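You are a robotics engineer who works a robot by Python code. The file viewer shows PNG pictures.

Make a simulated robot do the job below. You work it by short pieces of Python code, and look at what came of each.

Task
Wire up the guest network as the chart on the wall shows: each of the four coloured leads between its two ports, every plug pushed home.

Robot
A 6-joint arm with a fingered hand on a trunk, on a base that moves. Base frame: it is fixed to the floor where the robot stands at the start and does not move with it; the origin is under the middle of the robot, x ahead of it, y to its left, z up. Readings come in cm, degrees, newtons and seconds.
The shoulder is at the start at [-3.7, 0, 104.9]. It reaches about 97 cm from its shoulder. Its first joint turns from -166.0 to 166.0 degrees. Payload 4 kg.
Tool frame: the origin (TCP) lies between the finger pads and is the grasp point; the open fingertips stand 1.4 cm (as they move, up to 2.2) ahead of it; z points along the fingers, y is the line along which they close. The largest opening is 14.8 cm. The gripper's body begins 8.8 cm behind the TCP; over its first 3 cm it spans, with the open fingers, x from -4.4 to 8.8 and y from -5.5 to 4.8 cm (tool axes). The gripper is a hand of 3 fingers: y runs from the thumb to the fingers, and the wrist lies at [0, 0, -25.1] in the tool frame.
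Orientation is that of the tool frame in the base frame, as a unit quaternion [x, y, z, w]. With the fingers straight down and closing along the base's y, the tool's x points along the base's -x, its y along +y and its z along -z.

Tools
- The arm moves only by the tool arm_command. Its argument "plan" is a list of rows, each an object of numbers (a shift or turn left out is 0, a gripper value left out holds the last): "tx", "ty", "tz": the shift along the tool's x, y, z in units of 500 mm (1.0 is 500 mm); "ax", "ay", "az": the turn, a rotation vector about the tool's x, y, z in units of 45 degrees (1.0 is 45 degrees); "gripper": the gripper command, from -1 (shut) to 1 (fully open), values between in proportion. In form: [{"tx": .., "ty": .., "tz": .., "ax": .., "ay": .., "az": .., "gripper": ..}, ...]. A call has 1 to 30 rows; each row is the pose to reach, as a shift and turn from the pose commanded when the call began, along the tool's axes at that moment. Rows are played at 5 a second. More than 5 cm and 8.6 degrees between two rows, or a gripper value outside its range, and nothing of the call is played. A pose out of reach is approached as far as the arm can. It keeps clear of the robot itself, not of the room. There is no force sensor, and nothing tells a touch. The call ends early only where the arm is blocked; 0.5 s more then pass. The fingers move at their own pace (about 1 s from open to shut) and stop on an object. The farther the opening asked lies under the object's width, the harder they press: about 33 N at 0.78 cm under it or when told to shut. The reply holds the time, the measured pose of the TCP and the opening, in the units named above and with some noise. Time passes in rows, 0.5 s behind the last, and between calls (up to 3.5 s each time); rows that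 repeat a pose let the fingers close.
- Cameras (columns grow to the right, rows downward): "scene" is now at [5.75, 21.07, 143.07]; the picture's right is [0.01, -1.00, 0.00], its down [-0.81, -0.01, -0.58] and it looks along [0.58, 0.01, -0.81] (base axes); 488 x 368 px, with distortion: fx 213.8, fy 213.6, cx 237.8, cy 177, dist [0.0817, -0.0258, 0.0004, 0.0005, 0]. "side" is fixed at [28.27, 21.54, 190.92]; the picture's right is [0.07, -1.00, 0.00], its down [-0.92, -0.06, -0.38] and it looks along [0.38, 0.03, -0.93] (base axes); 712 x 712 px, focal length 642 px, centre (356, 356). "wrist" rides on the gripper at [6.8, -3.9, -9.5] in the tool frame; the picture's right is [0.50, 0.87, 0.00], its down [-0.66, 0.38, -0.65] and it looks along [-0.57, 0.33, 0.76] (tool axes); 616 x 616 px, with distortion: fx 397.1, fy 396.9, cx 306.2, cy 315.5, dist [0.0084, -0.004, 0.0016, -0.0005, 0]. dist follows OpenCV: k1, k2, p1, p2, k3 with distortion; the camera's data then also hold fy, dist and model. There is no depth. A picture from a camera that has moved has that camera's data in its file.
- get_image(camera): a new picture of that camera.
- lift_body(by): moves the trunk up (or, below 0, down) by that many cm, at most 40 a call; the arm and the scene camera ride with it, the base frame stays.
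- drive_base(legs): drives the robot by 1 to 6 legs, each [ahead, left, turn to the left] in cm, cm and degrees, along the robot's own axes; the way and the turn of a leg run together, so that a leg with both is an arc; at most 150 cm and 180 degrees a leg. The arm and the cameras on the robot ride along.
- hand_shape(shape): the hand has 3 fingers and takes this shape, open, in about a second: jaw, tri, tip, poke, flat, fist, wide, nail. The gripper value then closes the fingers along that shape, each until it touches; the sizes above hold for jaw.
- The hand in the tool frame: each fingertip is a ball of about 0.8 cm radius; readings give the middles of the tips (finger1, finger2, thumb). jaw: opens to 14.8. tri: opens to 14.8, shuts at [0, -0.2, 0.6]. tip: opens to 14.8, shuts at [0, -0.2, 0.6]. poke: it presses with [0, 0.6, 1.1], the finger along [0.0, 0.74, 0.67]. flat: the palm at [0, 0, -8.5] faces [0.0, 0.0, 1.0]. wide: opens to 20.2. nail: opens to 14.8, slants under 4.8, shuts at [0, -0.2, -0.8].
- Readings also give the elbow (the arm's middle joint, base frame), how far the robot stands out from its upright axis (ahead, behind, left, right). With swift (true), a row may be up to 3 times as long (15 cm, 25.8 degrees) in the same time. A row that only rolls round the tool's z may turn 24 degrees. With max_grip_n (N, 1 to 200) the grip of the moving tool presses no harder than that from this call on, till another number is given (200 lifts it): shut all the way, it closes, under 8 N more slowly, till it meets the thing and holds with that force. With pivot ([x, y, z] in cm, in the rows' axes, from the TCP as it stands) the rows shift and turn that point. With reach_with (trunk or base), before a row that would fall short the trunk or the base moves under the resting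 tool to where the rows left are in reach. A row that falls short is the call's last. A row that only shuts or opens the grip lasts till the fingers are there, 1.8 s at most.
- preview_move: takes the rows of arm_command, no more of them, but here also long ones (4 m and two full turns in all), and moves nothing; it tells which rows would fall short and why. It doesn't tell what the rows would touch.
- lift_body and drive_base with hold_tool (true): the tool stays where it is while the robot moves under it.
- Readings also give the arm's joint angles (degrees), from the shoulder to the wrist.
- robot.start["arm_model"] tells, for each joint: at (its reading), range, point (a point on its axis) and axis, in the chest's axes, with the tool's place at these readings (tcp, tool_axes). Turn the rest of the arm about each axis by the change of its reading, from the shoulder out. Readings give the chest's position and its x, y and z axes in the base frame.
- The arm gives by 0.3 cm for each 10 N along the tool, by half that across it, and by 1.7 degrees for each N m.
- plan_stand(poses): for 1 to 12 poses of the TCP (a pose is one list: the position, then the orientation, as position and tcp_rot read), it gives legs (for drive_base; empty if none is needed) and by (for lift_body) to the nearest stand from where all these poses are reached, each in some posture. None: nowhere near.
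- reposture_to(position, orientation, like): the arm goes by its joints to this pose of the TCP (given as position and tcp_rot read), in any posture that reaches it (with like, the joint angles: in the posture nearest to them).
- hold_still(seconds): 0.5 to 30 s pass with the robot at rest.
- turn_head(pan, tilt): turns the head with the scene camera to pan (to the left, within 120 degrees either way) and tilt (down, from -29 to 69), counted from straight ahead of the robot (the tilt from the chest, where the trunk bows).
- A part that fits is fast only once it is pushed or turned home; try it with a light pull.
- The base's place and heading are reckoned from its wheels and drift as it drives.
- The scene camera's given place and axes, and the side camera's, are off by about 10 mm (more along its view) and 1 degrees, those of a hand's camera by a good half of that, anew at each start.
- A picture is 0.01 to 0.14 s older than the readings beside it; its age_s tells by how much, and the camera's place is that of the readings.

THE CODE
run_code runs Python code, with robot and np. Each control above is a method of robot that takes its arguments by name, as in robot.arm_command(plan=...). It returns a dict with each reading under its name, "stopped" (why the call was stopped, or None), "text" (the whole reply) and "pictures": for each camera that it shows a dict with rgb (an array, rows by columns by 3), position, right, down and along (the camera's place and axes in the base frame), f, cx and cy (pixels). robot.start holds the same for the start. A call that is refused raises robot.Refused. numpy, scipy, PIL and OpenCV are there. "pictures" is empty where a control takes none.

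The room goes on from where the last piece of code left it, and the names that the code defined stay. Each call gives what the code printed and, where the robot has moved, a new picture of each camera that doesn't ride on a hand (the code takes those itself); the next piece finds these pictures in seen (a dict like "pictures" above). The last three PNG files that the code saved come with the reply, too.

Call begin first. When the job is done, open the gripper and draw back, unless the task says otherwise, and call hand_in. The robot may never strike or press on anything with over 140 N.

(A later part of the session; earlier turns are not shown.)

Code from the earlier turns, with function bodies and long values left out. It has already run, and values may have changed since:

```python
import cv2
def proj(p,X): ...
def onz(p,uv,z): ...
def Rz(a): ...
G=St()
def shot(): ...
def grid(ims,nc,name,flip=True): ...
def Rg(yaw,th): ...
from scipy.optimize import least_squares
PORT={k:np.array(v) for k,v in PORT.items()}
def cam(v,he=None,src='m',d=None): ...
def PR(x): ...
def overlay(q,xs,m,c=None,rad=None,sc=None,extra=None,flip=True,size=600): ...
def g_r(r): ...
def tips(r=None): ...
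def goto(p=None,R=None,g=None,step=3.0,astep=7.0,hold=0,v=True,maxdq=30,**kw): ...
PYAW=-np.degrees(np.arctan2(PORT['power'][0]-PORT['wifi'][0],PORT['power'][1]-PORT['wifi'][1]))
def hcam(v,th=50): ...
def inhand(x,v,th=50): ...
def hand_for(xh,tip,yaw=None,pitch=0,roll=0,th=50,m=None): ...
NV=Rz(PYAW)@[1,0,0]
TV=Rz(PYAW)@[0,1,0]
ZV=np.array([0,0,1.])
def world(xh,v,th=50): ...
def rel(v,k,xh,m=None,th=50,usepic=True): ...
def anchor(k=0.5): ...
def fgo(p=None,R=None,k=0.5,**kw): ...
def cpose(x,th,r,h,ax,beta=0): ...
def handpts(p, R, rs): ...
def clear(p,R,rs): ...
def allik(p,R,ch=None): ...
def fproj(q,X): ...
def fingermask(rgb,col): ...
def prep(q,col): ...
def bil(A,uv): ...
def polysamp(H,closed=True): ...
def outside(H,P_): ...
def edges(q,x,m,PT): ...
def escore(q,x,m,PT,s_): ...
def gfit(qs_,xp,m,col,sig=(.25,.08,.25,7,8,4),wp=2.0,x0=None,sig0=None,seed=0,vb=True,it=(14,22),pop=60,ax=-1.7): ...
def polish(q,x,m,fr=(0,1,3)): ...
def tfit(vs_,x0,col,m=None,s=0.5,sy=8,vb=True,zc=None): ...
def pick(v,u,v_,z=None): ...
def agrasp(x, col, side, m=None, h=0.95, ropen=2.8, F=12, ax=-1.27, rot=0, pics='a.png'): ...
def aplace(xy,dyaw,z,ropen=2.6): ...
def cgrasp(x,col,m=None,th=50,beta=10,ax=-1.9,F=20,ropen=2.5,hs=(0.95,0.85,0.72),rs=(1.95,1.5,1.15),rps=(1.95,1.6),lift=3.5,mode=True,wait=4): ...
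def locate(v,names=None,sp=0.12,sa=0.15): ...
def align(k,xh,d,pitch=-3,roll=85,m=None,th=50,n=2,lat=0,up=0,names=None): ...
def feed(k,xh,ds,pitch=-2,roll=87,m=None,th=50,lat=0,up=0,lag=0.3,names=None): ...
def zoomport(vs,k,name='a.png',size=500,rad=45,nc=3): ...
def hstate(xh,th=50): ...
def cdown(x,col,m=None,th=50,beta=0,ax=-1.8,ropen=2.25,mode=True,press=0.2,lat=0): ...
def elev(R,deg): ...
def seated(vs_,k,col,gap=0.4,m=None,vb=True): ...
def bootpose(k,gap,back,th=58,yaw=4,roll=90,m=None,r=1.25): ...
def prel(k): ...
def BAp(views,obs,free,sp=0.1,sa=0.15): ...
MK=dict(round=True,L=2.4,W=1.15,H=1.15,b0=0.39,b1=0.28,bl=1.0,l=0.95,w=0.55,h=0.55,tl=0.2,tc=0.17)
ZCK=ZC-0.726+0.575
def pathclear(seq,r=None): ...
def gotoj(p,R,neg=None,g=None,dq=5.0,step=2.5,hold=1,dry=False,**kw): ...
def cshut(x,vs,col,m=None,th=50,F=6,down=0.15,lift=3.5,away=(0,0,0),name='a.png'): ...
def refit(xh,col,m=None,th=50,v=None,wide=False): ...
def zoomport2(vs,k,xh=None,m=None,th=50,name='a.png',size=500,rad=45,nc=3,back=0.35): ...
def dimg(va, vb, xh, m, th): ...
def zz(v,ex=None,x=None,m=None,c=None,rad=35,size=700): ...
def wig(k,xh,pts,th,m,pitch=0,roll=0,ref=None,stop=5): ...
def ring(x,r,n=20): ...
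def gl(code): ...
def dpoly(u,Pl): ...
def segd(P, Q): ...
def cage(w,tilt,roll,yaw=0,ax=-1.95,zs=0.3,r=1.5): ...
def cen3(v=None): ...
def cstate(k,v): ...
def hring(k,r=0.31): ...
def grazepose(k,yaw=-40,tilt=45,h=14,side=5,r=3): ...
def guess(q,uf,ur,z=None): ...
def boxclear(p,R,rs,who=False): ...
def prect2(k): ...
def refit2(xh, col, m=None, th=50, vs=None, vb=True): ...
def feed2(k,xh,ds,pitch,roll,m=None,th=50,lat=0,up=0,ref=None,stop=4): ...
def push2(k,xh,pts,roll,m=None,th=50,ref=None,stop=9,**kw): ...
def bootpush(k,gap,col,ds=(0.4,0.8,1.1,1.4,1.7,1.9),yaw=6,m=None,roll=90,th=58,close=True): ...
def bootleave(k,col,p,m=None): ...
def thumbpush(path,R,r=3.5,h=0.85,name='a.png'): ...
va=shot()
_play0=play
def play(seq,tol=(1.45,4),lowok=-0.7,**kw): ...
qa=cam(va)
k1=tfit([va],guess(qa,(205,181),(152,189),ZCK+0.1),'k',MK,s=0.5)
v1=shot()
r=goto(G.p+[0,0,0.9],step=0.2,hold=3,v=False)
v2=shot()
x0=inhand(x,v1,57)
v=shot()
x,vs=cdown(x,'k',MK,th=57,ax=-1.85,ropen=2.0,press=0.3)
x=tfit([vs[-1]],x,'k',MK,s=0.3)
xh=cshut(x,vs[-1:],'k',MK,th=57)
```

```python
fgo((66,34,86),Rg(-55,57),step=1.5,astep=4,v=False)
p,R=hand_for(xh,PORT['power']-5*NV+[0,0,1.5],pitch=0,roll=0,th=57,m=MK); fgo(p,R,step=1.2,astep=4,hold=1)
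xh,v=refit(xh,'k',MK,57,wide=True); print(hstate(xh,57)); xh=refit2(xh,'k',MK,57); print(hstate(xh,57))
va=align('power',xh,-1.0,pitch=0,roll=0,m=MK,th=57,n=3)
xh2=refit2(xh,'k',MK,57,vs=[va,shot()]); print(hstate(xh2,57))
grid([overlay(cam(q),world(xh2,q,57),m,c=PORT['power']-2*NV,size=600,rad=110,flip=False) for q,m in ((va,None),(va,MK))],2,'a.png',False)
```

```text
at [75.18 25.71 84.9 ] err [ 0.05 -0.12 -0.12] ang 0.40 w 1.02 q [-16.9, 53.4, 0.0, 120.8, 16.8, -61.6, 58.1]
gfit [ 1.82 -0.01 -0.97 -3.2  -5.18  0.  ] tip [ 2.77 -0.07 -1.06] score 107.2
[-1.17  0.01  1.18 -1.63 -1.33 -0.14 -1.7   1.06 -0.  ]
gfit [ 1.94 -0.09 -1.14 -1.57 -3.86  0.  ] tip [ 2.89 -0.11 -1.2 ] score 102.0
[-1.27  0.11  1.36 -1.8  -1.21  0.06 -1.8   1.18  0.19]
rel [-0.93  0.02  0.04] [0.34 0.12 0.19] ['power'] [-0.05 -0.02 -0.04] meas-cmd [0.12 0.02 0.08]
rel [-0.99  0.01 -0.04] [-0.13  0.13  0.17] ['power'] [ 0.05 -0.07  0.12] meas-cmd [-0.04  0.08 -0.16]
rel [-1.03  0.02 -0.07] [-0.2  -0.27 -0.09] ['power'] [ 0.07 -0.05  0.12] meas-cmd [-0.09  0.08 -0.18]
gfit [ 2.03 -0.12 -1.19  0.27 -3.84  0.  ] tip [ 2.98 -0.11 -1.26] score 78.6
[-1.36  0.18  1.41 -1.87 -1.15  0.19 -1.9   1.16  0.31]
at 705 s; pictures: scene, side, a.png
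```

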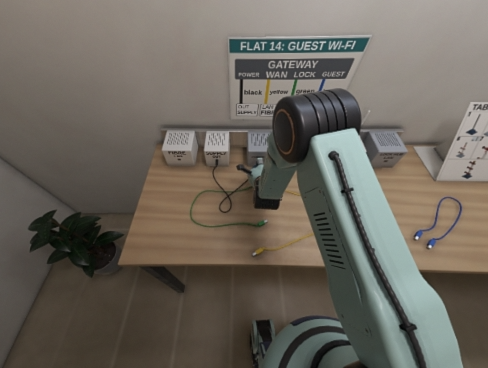

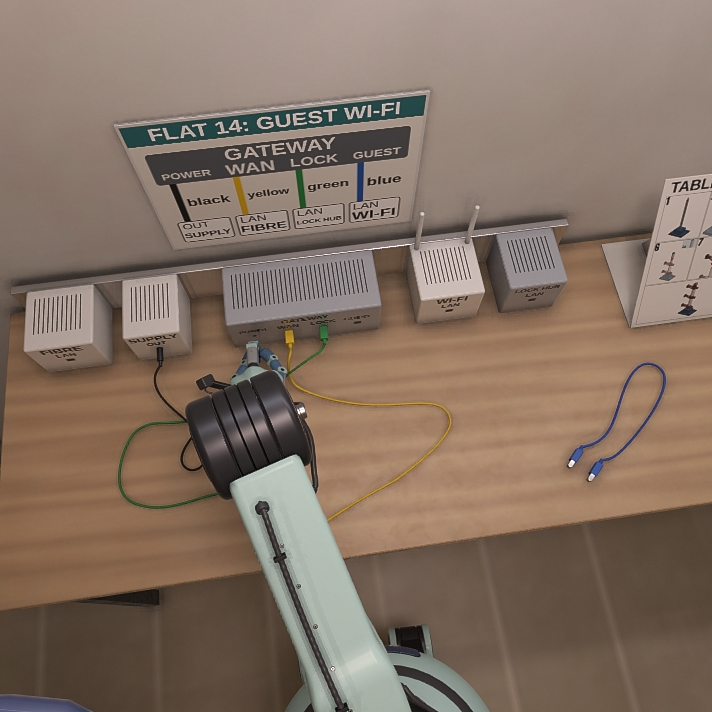

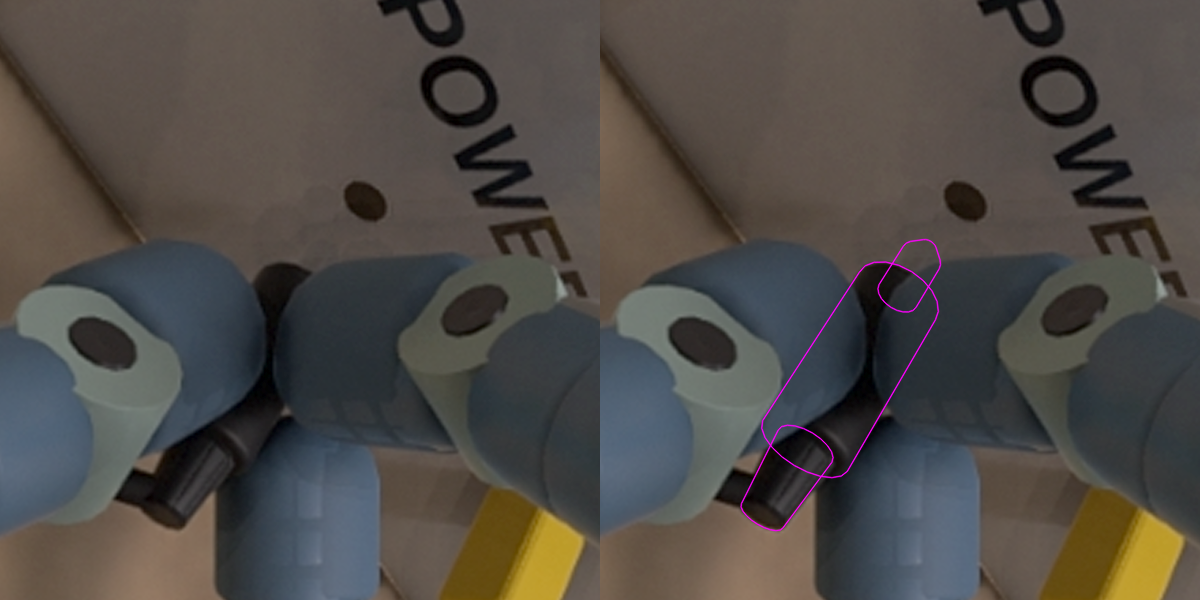

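```python
def dimg2(va,vb,xh,m,th,ax=None):
    q=hcam(va,th); c_=xh[:3]+PR(xh)@[-m['L']-0.6 if ax is None else ax,0,0]; u,w=np.round(proj(q,c_)[0]).astype(int)
    gr=lambda v:cv2.GaussianBlur(cv2.cvtColor(v['rgb'],cv2.COLOR_RGB2GRAY).astype(np.float32),(0,0),0.8)
    A,B=gr(va),gr(vb); T_=A[w-16:w+20,u-14:u+12]; S=B[w-36:w+40,u-34:u+32]; r=cv2.matchTemplate(S,T_,cv2.TM_CCOEFF_NORMED); _,mx,_,l=cv2.minMaxLoc(r); i,j=l; o=np.array(l,float)-20
    if 0<i<40 and 0<j<40:
        o[0]+=0.5*(r[j,i-1]-r[j,i+1])/(r[j,i-1]-2*r[j,i]+r[j,i+1]); o[1]+=0.5*(r[j-1,i]-r[j+1,i])/(r[j-1,i]-2*r[j,i]+r[j+1,i])
    return np.round(o,1),round(mx,2)
print('creep',dimg2(v,va,xh2,MK,57))
xh=(xh+xh2)/2; ref=shot(); vs=[]
for d in (-0.5,-0.35,-0.25,-0.15,-0.07,0.0,0.07,0.14,0.21,0.28):
    p,R=hand_for(xh,PORT['power']+d*NV-0.6*TV-0.5*ZV,pitch=0,roll=0,m=MK,th=57)
    goto(p,R,step=0.25,hold=1,v=False); q=locate(shot()); vs.append(q); s=dimg2(ref,q,xh,MK,57); print(d,rel(q,'power',xh,MK,57,usepic=False)[0],q['ob'],q['d'][:3],s)
    if np.hypot(*s[0])>0.9: break
goto(G.p-0.4*NV,step=0.2,hold=1,v=False); q=locate(shot()); print(dimg2(ref,q,xh,MK,57))
grid([zz(q_,None,c=PORT['power']-0.5*NV-0.4*TV-0.3*ZV,size=500,rad=40) for q_ in vs[-3:]],3,'a.png',False)
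```

```text
creep (array([2.3, 0.8]), 0.98)
-0.5 [-0.49 -0.59 -0.51] ['power'] [-0.04 -0.16  0.05] (array([0. , 0.1]), 0.99)
-0.35 [-0.34 -0.61 -0.64] ['power'] [ 0.05 -0.02  0.08] (array([0., 0.]), 0.99)
-0.25 [-0.26 -0.59 -0.62] ['power'] [-0.01 -0.07  0.04] (array([0. , 0.1]), 0.99)
-0.15 [-0.12 -0.58 -0.63] ['power'] [ 0.03 -0.12  0.13] (array([-0.2,  0.3]), 0.99)
-0.07 [-0.1  -0.58 -0.62] ['power'] [ 0.04 -0.12  0.13] (array([-0.8,  0.8]), 0.99)
(array([ 0.2, -0.2]), 0.99)
at 709 s; pictures: scene, side, a.png
```

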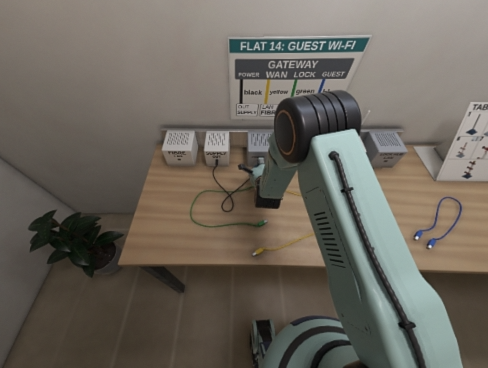

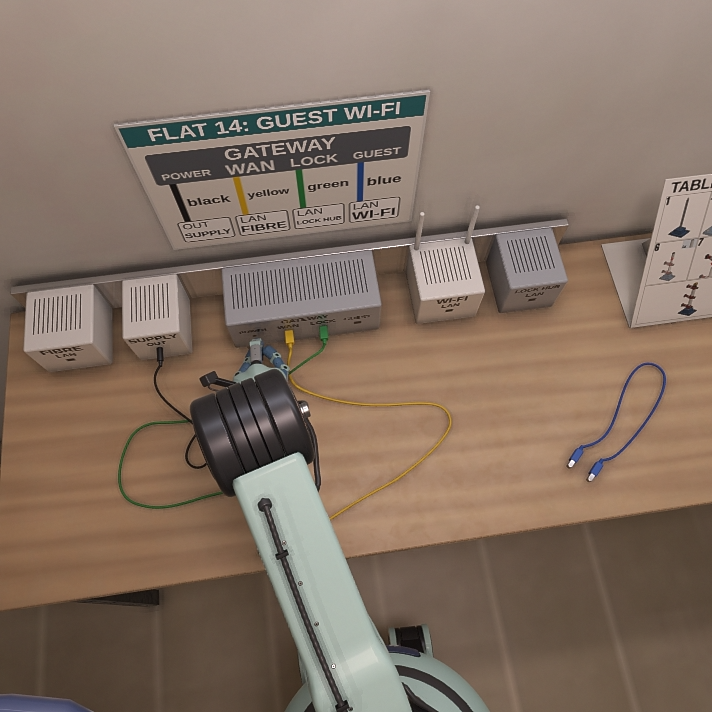

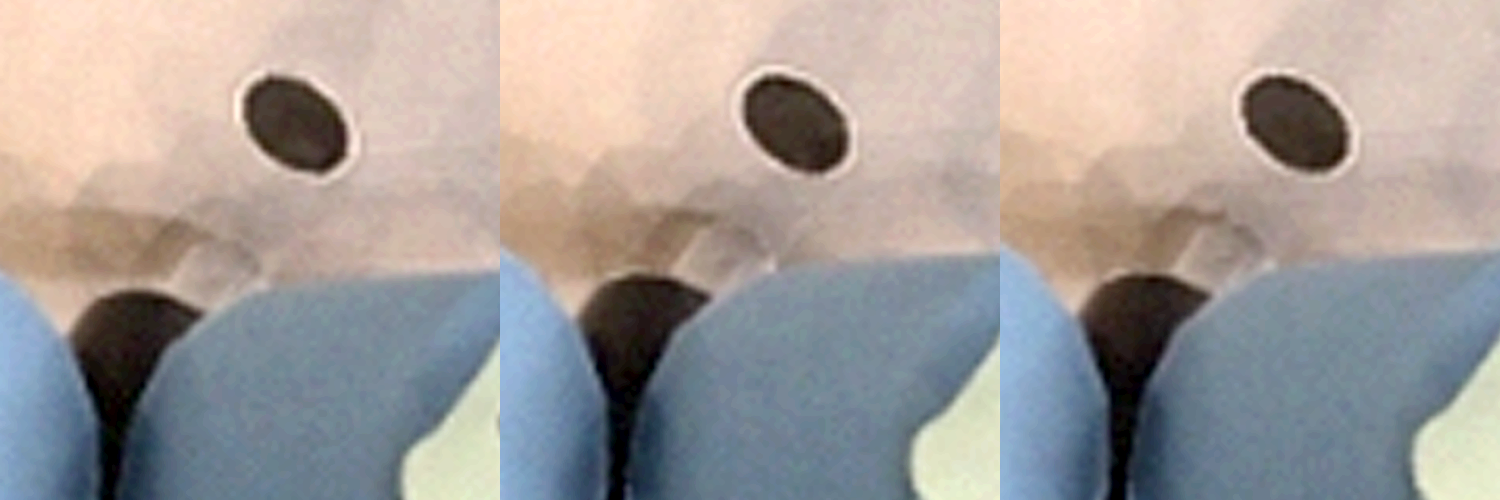

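```python
q=vs[-2]; cq=cam(q); w=world(xh,q,57); tipw=w[:3]+PR(w)@[0.95,0,0]
uv=proj(cq,tipw)[0]; uc=proj(cq,PORT['power']-0.5*NV-0.4*TV-0.3*ZV)[0]; print('model tip in zoom',(uv-uc)*6.25+250)
def onface(cq,uv,k):
    P_=onz(cq,uv,70); d_=P_-cq['position']; return cq['position']+d_*((PORT[k]-cq['position'])@NV)/(d_@NV)
for zp in [(uv-uc)*6.25+250,(236,233)]:
    P_=onface(cq,(np.array(zp)-250)/6.25+uc,'power'); print(zp,Rz(PYAW).T@(P_-PORT['power']))
Rh=q['Rt']@Rg(0,57).T; tip_h=Rh.T@(P_-q['pt']); print(tip_h)
# plug pose in the hand from this tip and the pinch
T_=np.array(G.last['fingertips'])@Rg(0,57).T; print(T_)
x0=xh.copy(); x0[:3]=tip_h-PR(xh)@[0.95,0,0]
xh3=gfit([hcam(q,57),hcam(vs[0],57)],x0,MK,'k',sig=(.03,.03,.03,4,6,0),ax=0.95,it=(6,12)); print(hstate(xh3,57))
grid([zz(q,None,world(xh3,q,57),MK,c=PORT['power']-2*NV,size=700,rad=80)],1,'a.png',False)
```

```text
model tip in zoom [249.78 239.22]
[249.78 239.22] [-0.   -0.66 -0.74]
(236, 233) [-0.  -0.6 -0.8]
[ 3.04 -0.13 -1.42]
[[ 0.77  0.05  0.3 ]
 [ 0.19 -1.26 -0.79]
 [ 0.15  1.03 -0.76]]
gfit [ 2.08 -0.17 -1.31  0.66 -4.28  0.  ] tip [ 3.03 -0.16 -1.38] score 65.7
[-1.42  0.24  1.51 -1.93 -1.07  0.38 -1.95  1.22  0.4 ]
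at 709 s; pictures: a.png
```

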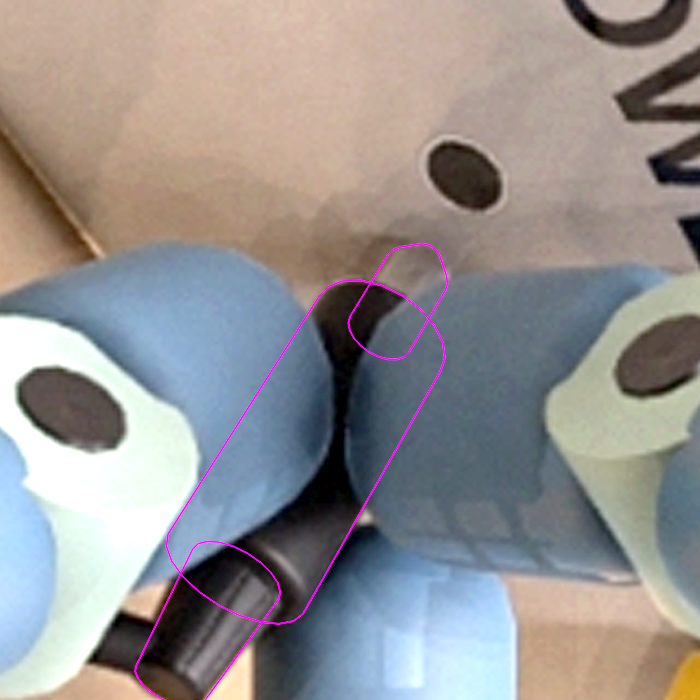

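```python
xh=xh3.copy(); xh[:3]=np.array([3.04,-0.14,-1.41])-PR(xh)@[0.95,0,0]
def servo(k,xh,d,m,th,pitch=0,roll=0,n=4,tol=0.035,lat=0,up=0):
    # returns the offset to add to later aims
    off=np.zeros(3)
    for i in range(n):
        p,R=hand_for(xh,PORT[k]+d*NV+lat*TV+up*ZV,pitch=pitch,roll=roll,m=m,th=th)
        goto(p+off,R,step=0.3,hold=2,v=False); q=locate(shot()); e=rel(q,k,xh,m,th,usepic=False)[0]-[d,lat,up]; print('servo',e,q['ob'])
        if abs(e[1:]).max()<tol: break
        off-=0.8*(e[1]*TV+e[2]*ZV)
    return off,q
off,ref=servo('power',xh,-0.55,MK,57); vs=[]
for d in (-0.3,-0.1,0.03,0.13,0.23,0.33,0.43,0.53):
    p,R=hand_for(xh,PORT['power']+d*NV,pitch=0,roll=0,m=MK,th=57)
    goto(p+off,R,step=0.2,hold=1,v=False); q=locate(shot()); vs.append(q); s=dimg2(ref,q,xh,MK,57); print(d,rel(q,'power',xh,MK,57,usepic=False)[0],q['ob'],s)
    if np.hypot(*s[0])>1.6: break
grid([zz(q_,None,c=PORT['power']-0.5*NV,size=450,rad=35) for q_ in vs],4,'a.png',False)
```

```text
servo [-0.05 -0.02 -0.02] ['power']
-0.3 [-0.36  0.02  0.01] [] (array([-0.1,  0.1]), 1.0)
-0.1 [-0.06  0.07 -0.04] [] (array([-0.2,  0.1]), 1.0)
0.03 [0.05 0.1  0.13] [] (array([-0.6,  0.8]), 0.99)
0.13 [ 0.02  0.16 -0.1 ] [] (array([-0.8,  1.2]), 0.99)
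0.23 [ 0.17  0.11 -0.  ] [] (array([-3.1,  2.7]), 0.99)
at 713 s; pictures: scene, side, a.png
```

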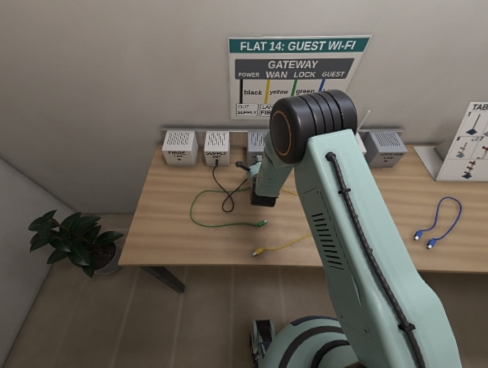

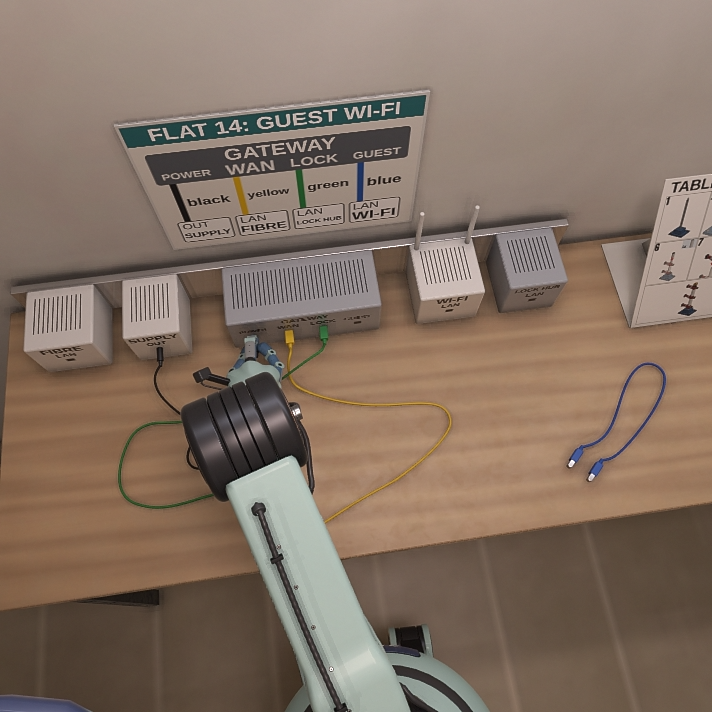

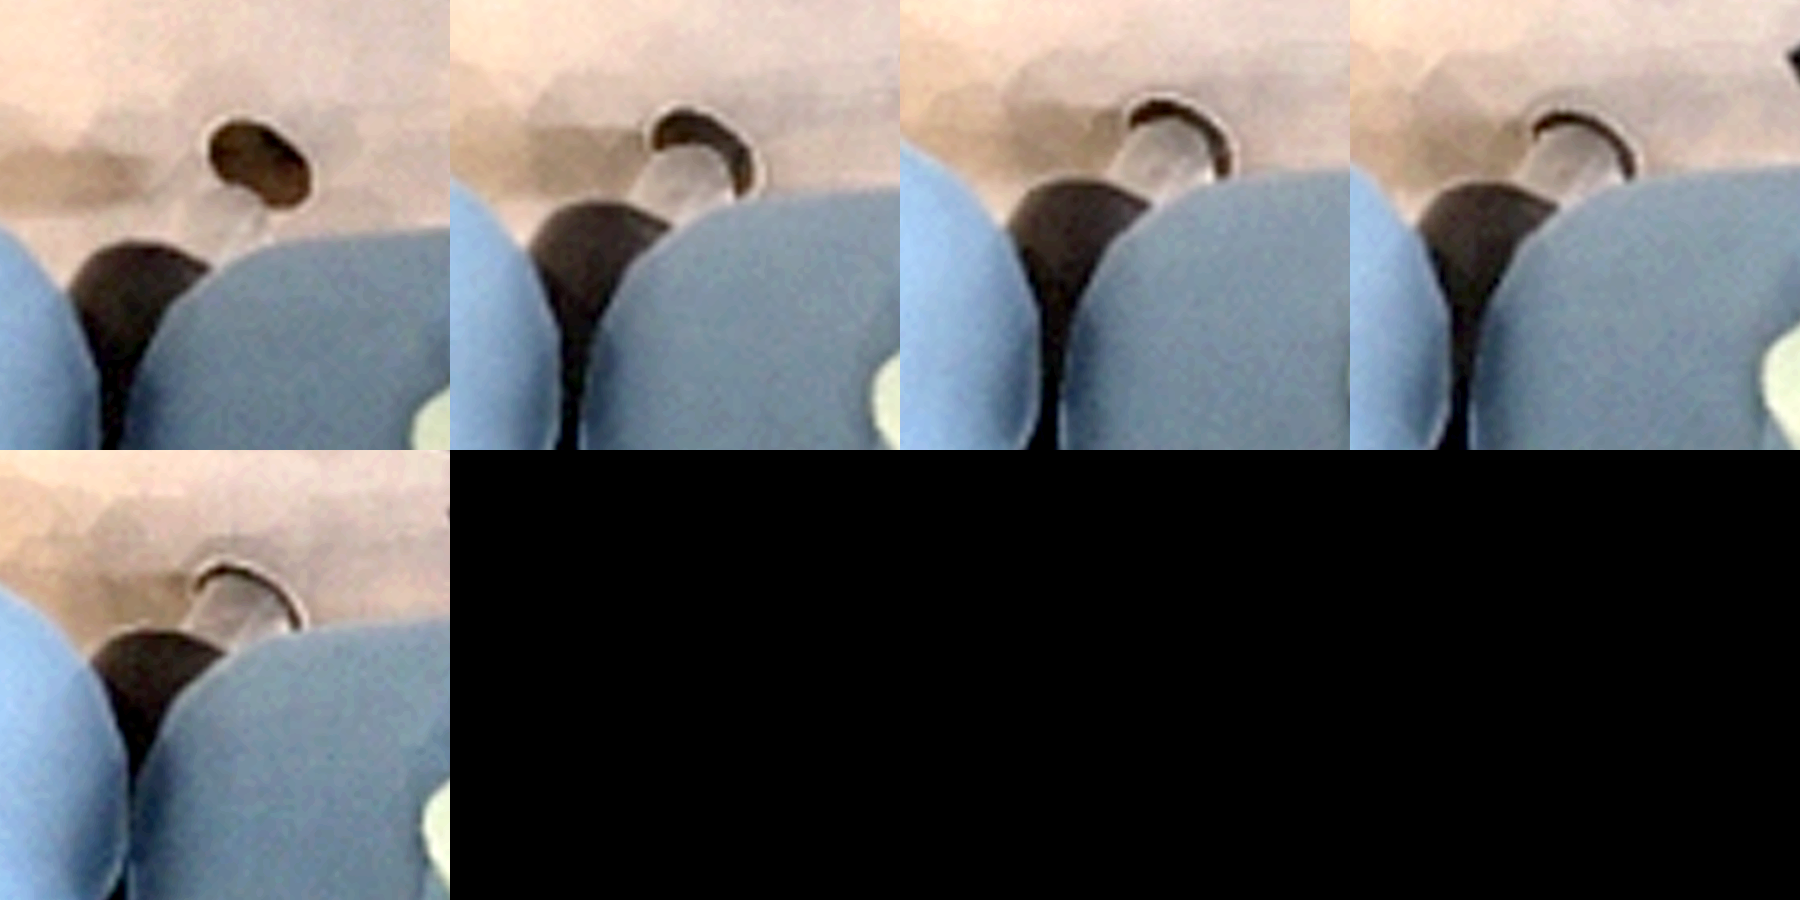

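```python
goto(g=g_r(2.0),hold=2,max_grip_n=20,v=False); v1=shot()
goto(G.p+[-0.3,0,1.2],step=0.4,v=False); fgo(G.p+[-1.5,0,0.8],g=g_r(4),hold=2,v=False); vb=locate(shot())
grid([v1,vb],2,'a.png',False)
```

```text
at 716 s; pictures: scene, side, a.png
```

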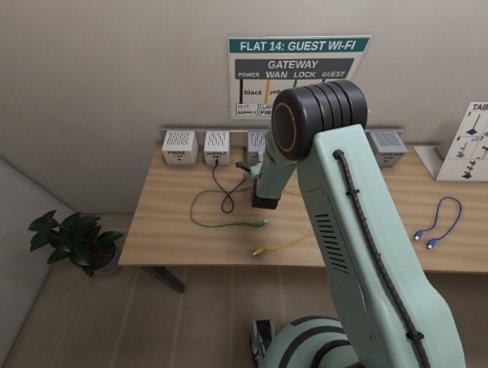

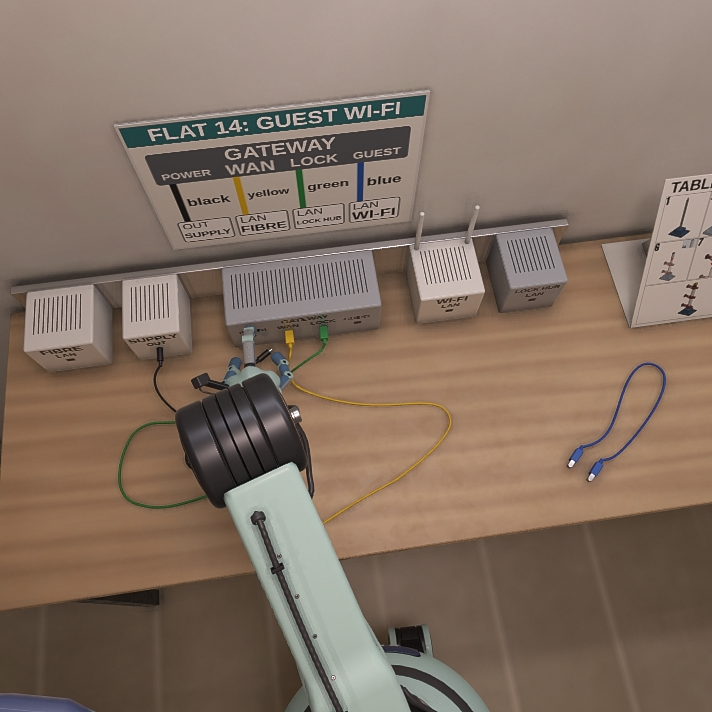

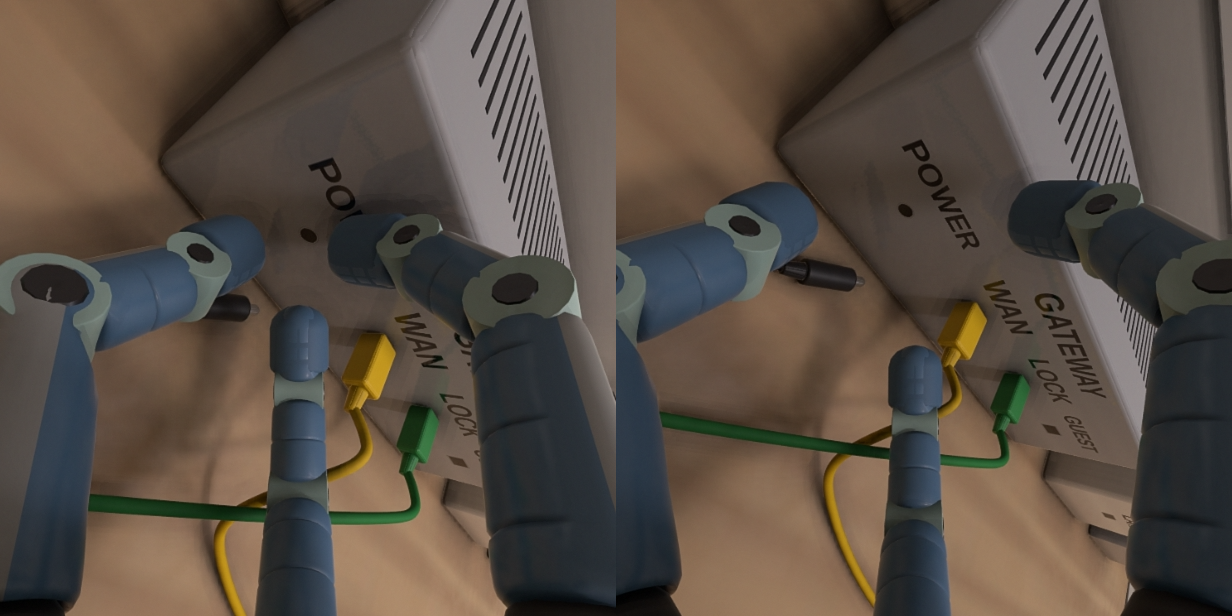

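```python
qb=cam(vb); k1=tfit([vb],guess(qb,(852-616,281),(808-616,272),ZCK+0.1),'k',MK,s=0.5)
for th_ in (50,57):
    for beta in (0,-8):
        p,R=cpose(k1,th_,2.0,0.6,-1.85,beta); Hh=handpts(p,R,[2.0]*3); print(th_,beta,boxclear(p,R,[2.0]*3),[round(segd(Hh[4*i:4*i+4,:3],np.array([PORT['wan'],PORT['wan']-3.6*NV,[75,19.5,80.5]])),1) for i in range(3)])
fgo(G.p+[-2,0,5],step=1.5,v=False)
ve=[]
for p,R in (((79,33,93),Rg(-10,55)),((80,24,94),Rg(35,65)),((81,39,95),Rg(-30,40))):
    fgo(p,R,g=g_r(7),step=2,astep=5,hold=2,v=False); ve.append(locate(shot())); print(cam(ve[-1])['position'],ve[-1]['ob'])
grid(ve,3,'a.png',False)
```

```text
gfit [ 81.26  23.82  78.56 -55.75   0.     0.  ] tip [81.79 23.03 78.56] score 191.5
50 0 (np.float64(-0.89), 48, np.float64(-0.31), 8) [np.float64(4.5), np.float64(5.9), np.float64(8.0)]
50 -8 (np.float64(-0.41), 48, np.float64(-0.31), 8) [np.float64(4.6), np.float64(5.4), np.float64(8.2)]
57 0 (np.float64(-1.24), 48, np.float64(-0.32), 8) [np.float64(4.8), np.float64(5.9), np.float64(8.0)]
57 -8 (np.float64(-0.03), 48, np.float64(-0.32), 8) [np.float64(4.9), np.float64(5.5), np.float64(8.2)]
[ 75.06  40.09 101.56] ['power']
[ 70.79  25.29 101.45] ['guest', 'power']
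[ 81.31  45.93 104.67] []
at 725 s; pictures: scene, side, a.png
```

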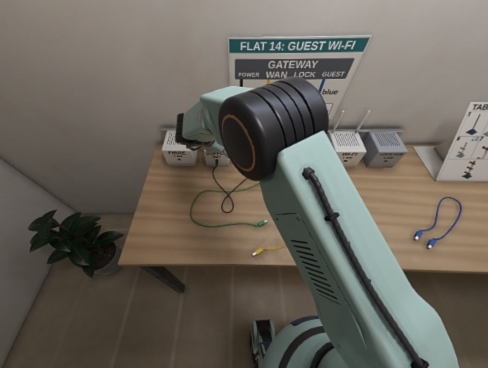

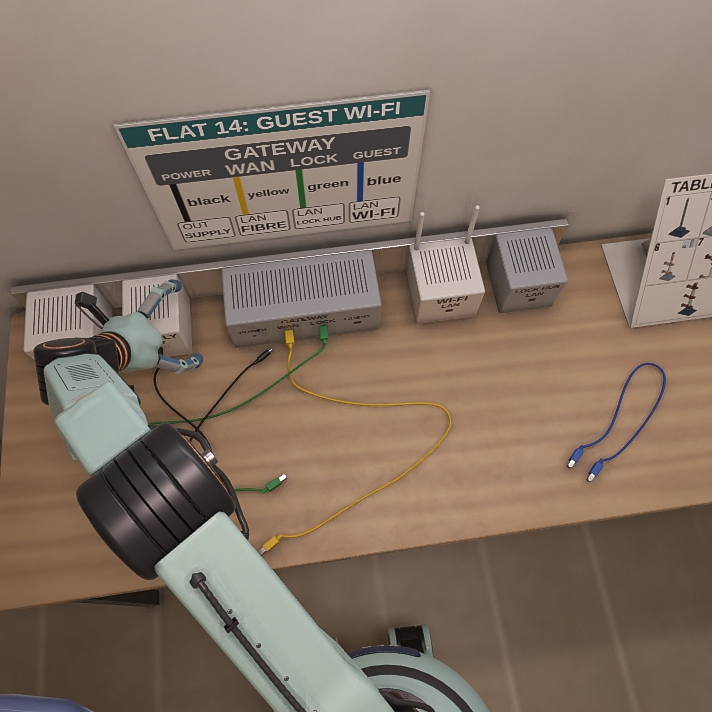

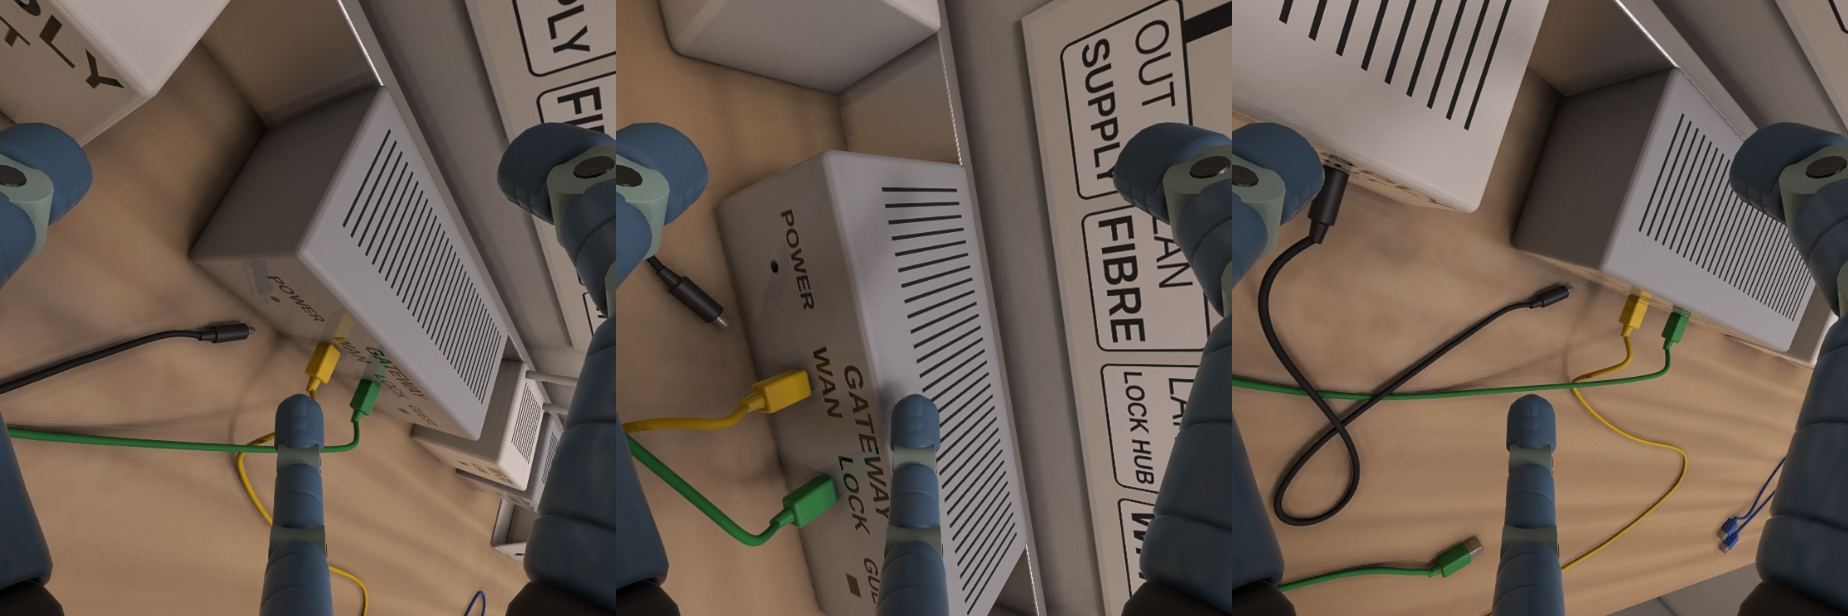

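```python
qs3=[cam(v) for v in ve]
def tri2(obs):
    f_=lambda P_:np.concatenate([proj(q,P_)[0]-np.array(u) for q,u in obs]); o=least_squares(f_,[84,32,88.]); return np.round(o.x,2),np.round(np.abs(o.fun).max(),1)
print('gw corner',tri2([(qs3[0],(301,251)),(qs3[1],(213,153)),(qs3[2],(371,265))]))
print('slot front',tri2([(qs3[0],(344,224)),(qs3[1],(266,189)),(qs3[2],(408,231))]))
print('slot back',tri2([(qs3[0],(389,130)),(qs3[1],(340,190)),(qs3[2],(449,114))]))
print('sup corner',tri2([(qs3[0],(148,92)),(qs3[2],(243,209))]))
print('sup bottom',onz(qs3[1],(57,47),78.0),onz(qs3[1],(221,92),78.0))
def crop2(v,c_,rad=30,size=500):
    M=np.array([[size/2/rad,0,size/2-size/2/rad*c_[0]],[0,size/2/rad,size/2-size/2/rad*c_[1]]]); return cv2.warpAffine(v['rgb'],M,(size,size),flags=cv2.INTER_CUBIC)
grid([crop2(ve[0],(148,80),50),crop2(ve[2],(243,190),50),crop2(ve[0],(301,251),50)],3,'a.png',False)
```

```text
gw corner (array([83.3 , 29.91, 88.29]), np.float64(2.5))
slot front (array([85.98, 28.36, 88.53]), np.float64(2.2))
slot back (array([92.85, 28.26, 88.45]), np.float64(2.7))
sup corner (array([83.33, 38.4 , 88.3 ]), np.float64(1.8))
sup bottom [83.54 38.62 78.  ] [95.51 38.29 78.  ]
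at 725 s; pictures: a.png
```

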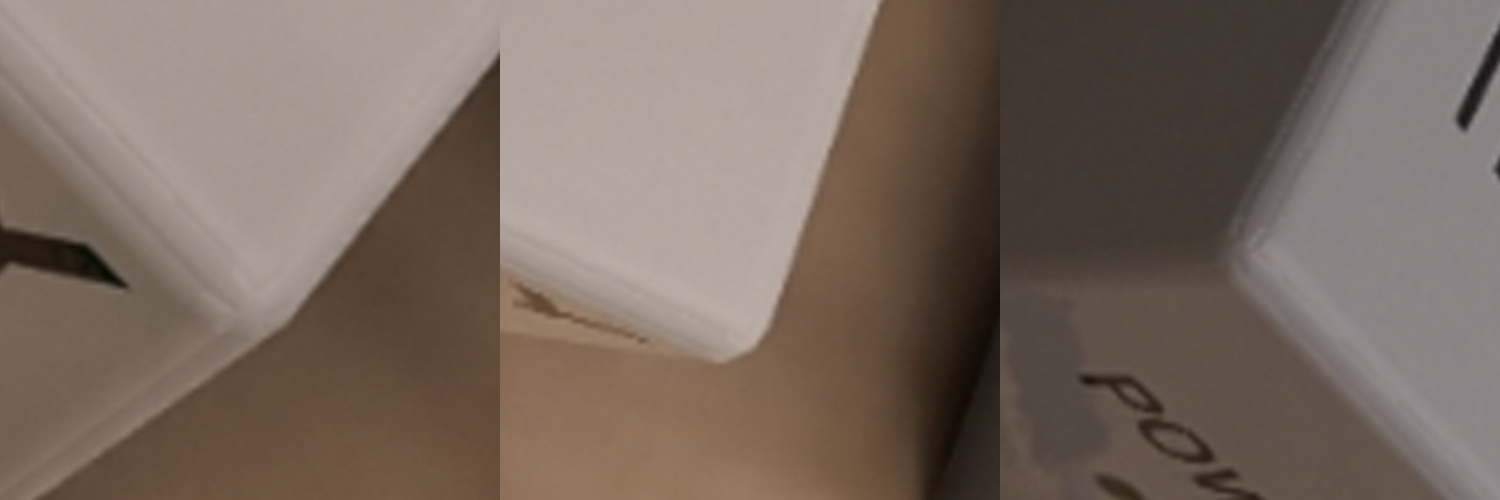

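```python
for q,us,z in ((qs3[0],[(156,94),(198,41)],88.13),(qs3[2],[(247,206),(269,140)],88.25)):
    for u in us: print(Rz(PYAW).T@(onz(q,u,z)-PORT['supply']))
k1=tfit(ve,k1,'k',MK,s=0.3)
for beta in (-12,-16):
    p,R=cpose(k1,57,2.1,0.6,-1.85,beta); print(boxclear(p,R,[2.1]*3),boxclear(p+[0,0,3],R,[2.1]*3))
fgo((74,30,90),Rg(-40,57),g=g_r(2.1),step=2,astep=5,hold=1,v=False)
p,R=cpose(k1,57,2.1,0.95,-1.9,-15); fgo(p+[-2,0,3],R,step=1.2,hold=1,v=False)
x,vs=cdown(k1,'k',MK,th=57,ax=-1.8,ropen=2.1,press=0.3,beta=-15)
x=tfit([vs[-1]],x,'k',MK,s=0.3); print(((tips()-x[:3])@PR(x)).ravel())
grid([overlay(cam(v),x,MK,size=600,rad=130,flip=False) for v in vs],2,'a.png',False)
```

```text
[ 0.44 -5.11  5.33]
[ 3.27 -5.11  5.33]
[ 0.27 -4.93  5.45]
[ 3.24 -4.91  5.45]
gfit [ 81.26  23.84  78.56 -55.96   0.     0.  ] tip [81.79 23.05 78.56] score 120.9
(np.float64(0.54), 0, np.float64(-0.32), 8) (np.float64(0.54), 0, np.float64(2.68), 8)
(np.float64(0.46), 0, np.float64(-0.32), 8) (np.float64(0.46), 0, np.float64(2.68), 8)
gfit [ 81.17  23.87  78.56 -55.61   0.     0.  ] tip [81.71 23.09 78.56] score 191.3
down [-0.13  0.03  0.29] [-0.43  0.28  2.99 -1.56 -1.84  0.4  -2.54  1.55  0.48]
gfit [ 81.08  23.91  78.56 -55.84   0.     0.  ] tip [81.61 23.13 78.56] score 195.8
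[-0.35  0.33  2.99 -1.47 -1.79  0.4  -2.47  1.59  0.48]
at 732 s; pictures: scene, side, a.png
```

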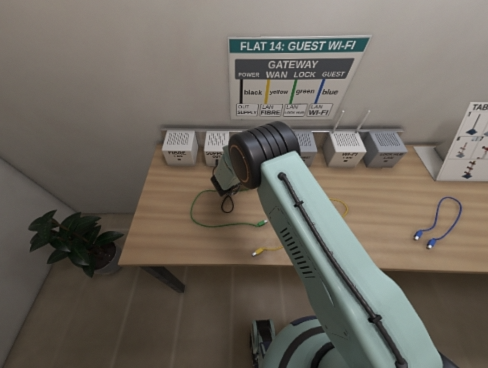

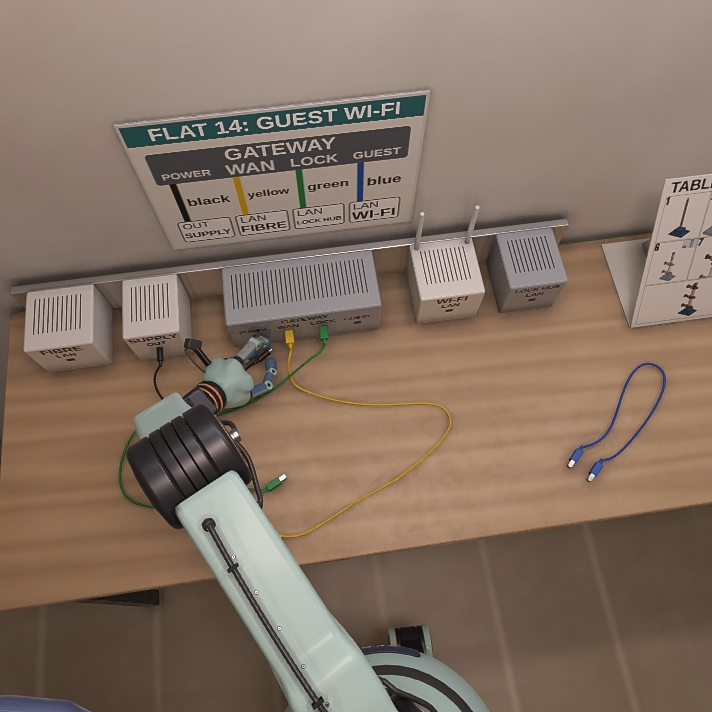

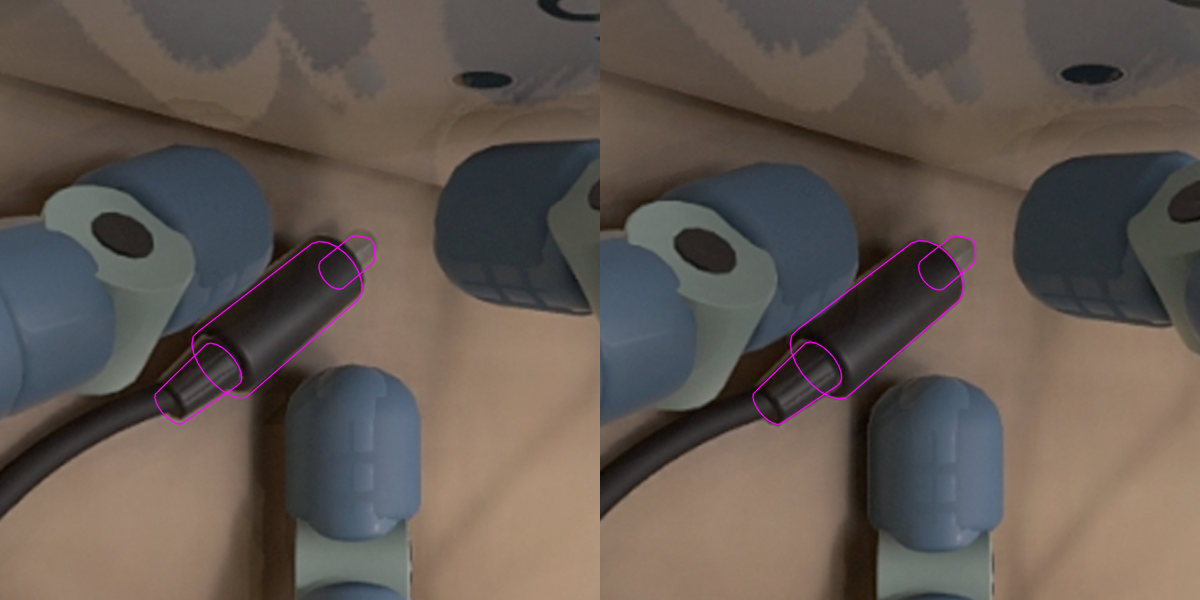

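```python
goto(G.p+[0,0,0.35],step=0.3,v=False); goto(G.p+PR(x)@[0.28,0.05,0],step=0.2,hold=1,v=False); goto(G.p-[0,0,0.35],step=0.2,hold=1,v=False); v=shot()
x=tfit([v],x,'k',MK,s=0.3); print(((tips()-x[:3])@PR(x)).ravel())
xh=cshut(x,[v],'k',MK,th=57,away=(-3,1,0))
```

```text
gfit [ 81.21  23.94  78.56 -55.78   0.     0.  ] tip [81.75 23.16 78.56] score 217.8
[-0.01  0.36  2.89 -1.15 -1.84  0.36 -1.97  1.63  0.32]
shut 1.21 [-0.11 -0.1   0.11] [-0.79  0.02  1.79 -0.98 -1.55  0.46 -1.72  0.85  0.41]
gfit [ 1.34 -0.26 -1.02 -7.47 -2.11  0.  ] tip [ 2.28 -0.39 -1.06] score 132.2
1.24 [-0.55  0.13  1.55 -0.98 -1.21  0.13 -1.4   1.22  0.17]
at 739 s; pictures: scene, side, a.png
```

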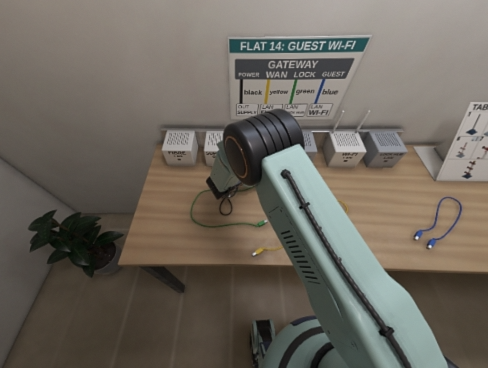

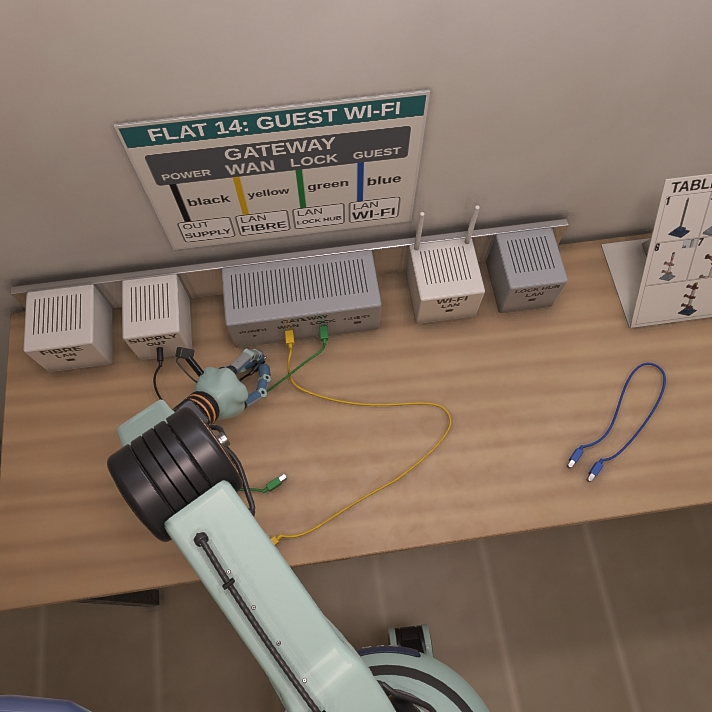

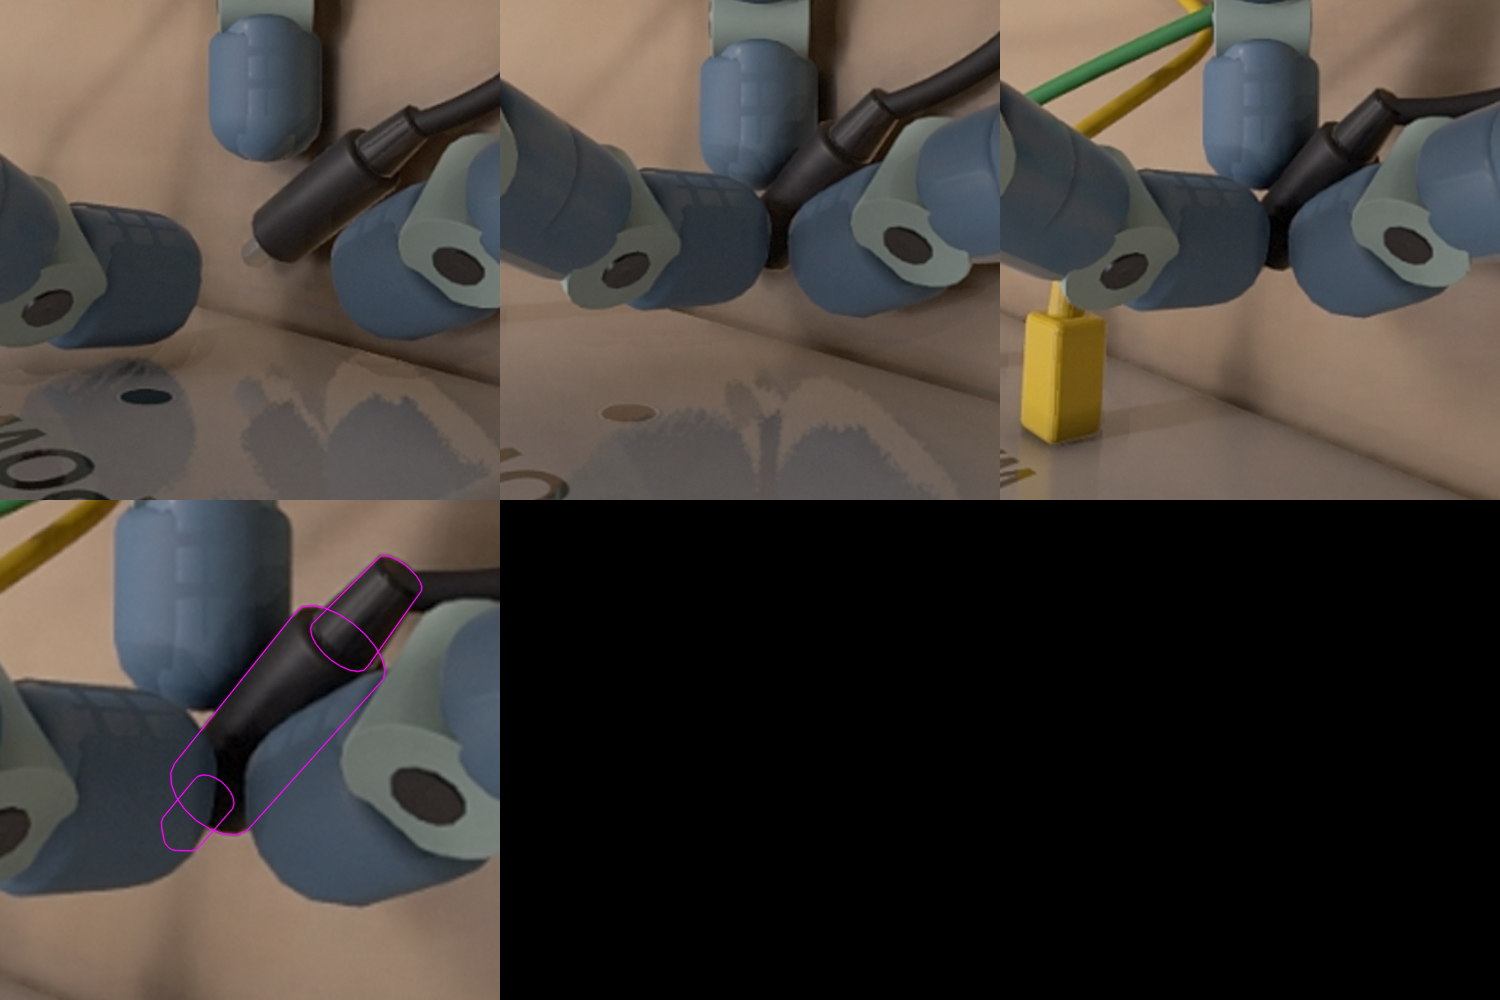

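```python
R=Rg(-25,57); p,_=cpose(np.r_[77.5,29.5,ZCK,-25,0,0],57,1.45,0.72,-1.2)
fgo(p+[0,0,2.5],R,step=0.8,astep=4,hold=1,v=False); goto(p,step=0.3,hold=1,v=False)
goto(g=g_r(2.1),hold=3,v=False); v=shot(); x=tfit([v],world(xh,v,57),'k',MK,s=0.5)
goto(G.p+[0,0,1.5],step=0.5,v=False)
x,vs=cdown(x,'k',MK,th=57,ax=-2.0,ropen=2.0,press=0.3)
x=tfit([vs[-1]],x,'k',MK,s=0.3); print(((tips()-x[:3])@PR(x)).ravel())
grid([overlay(cam(v),x,MK,size=600,rad=130,flip=False) for v in vs],2,'a.png',False)
```

```text
gfit [ 77.58  29.28  78.56 -37.68   0.     0.  ] tip [78.33 28.7  78.56] score 18.7
gfit [ 77.94  29.19  78.56 -27.83   0.     0.  ] tip [78.78 28.75 78.56] score 210.8
down [-0.07 -0.03  0.17] [-0.42 -0.05  2.71 -2.11 -1.79  0.26 -2.05  1.56  0.32]
gfit [ 77.97  29.19  78.56 -28.35   0.     0.  ] tip [78.81 28.74 78.56] score 213.6
[-0.45 -0.06  2.71 -2.13 -1.82  0.26 -2.09  1.53  0.32]
at 749 s; pictures: scene, side, a.png
```

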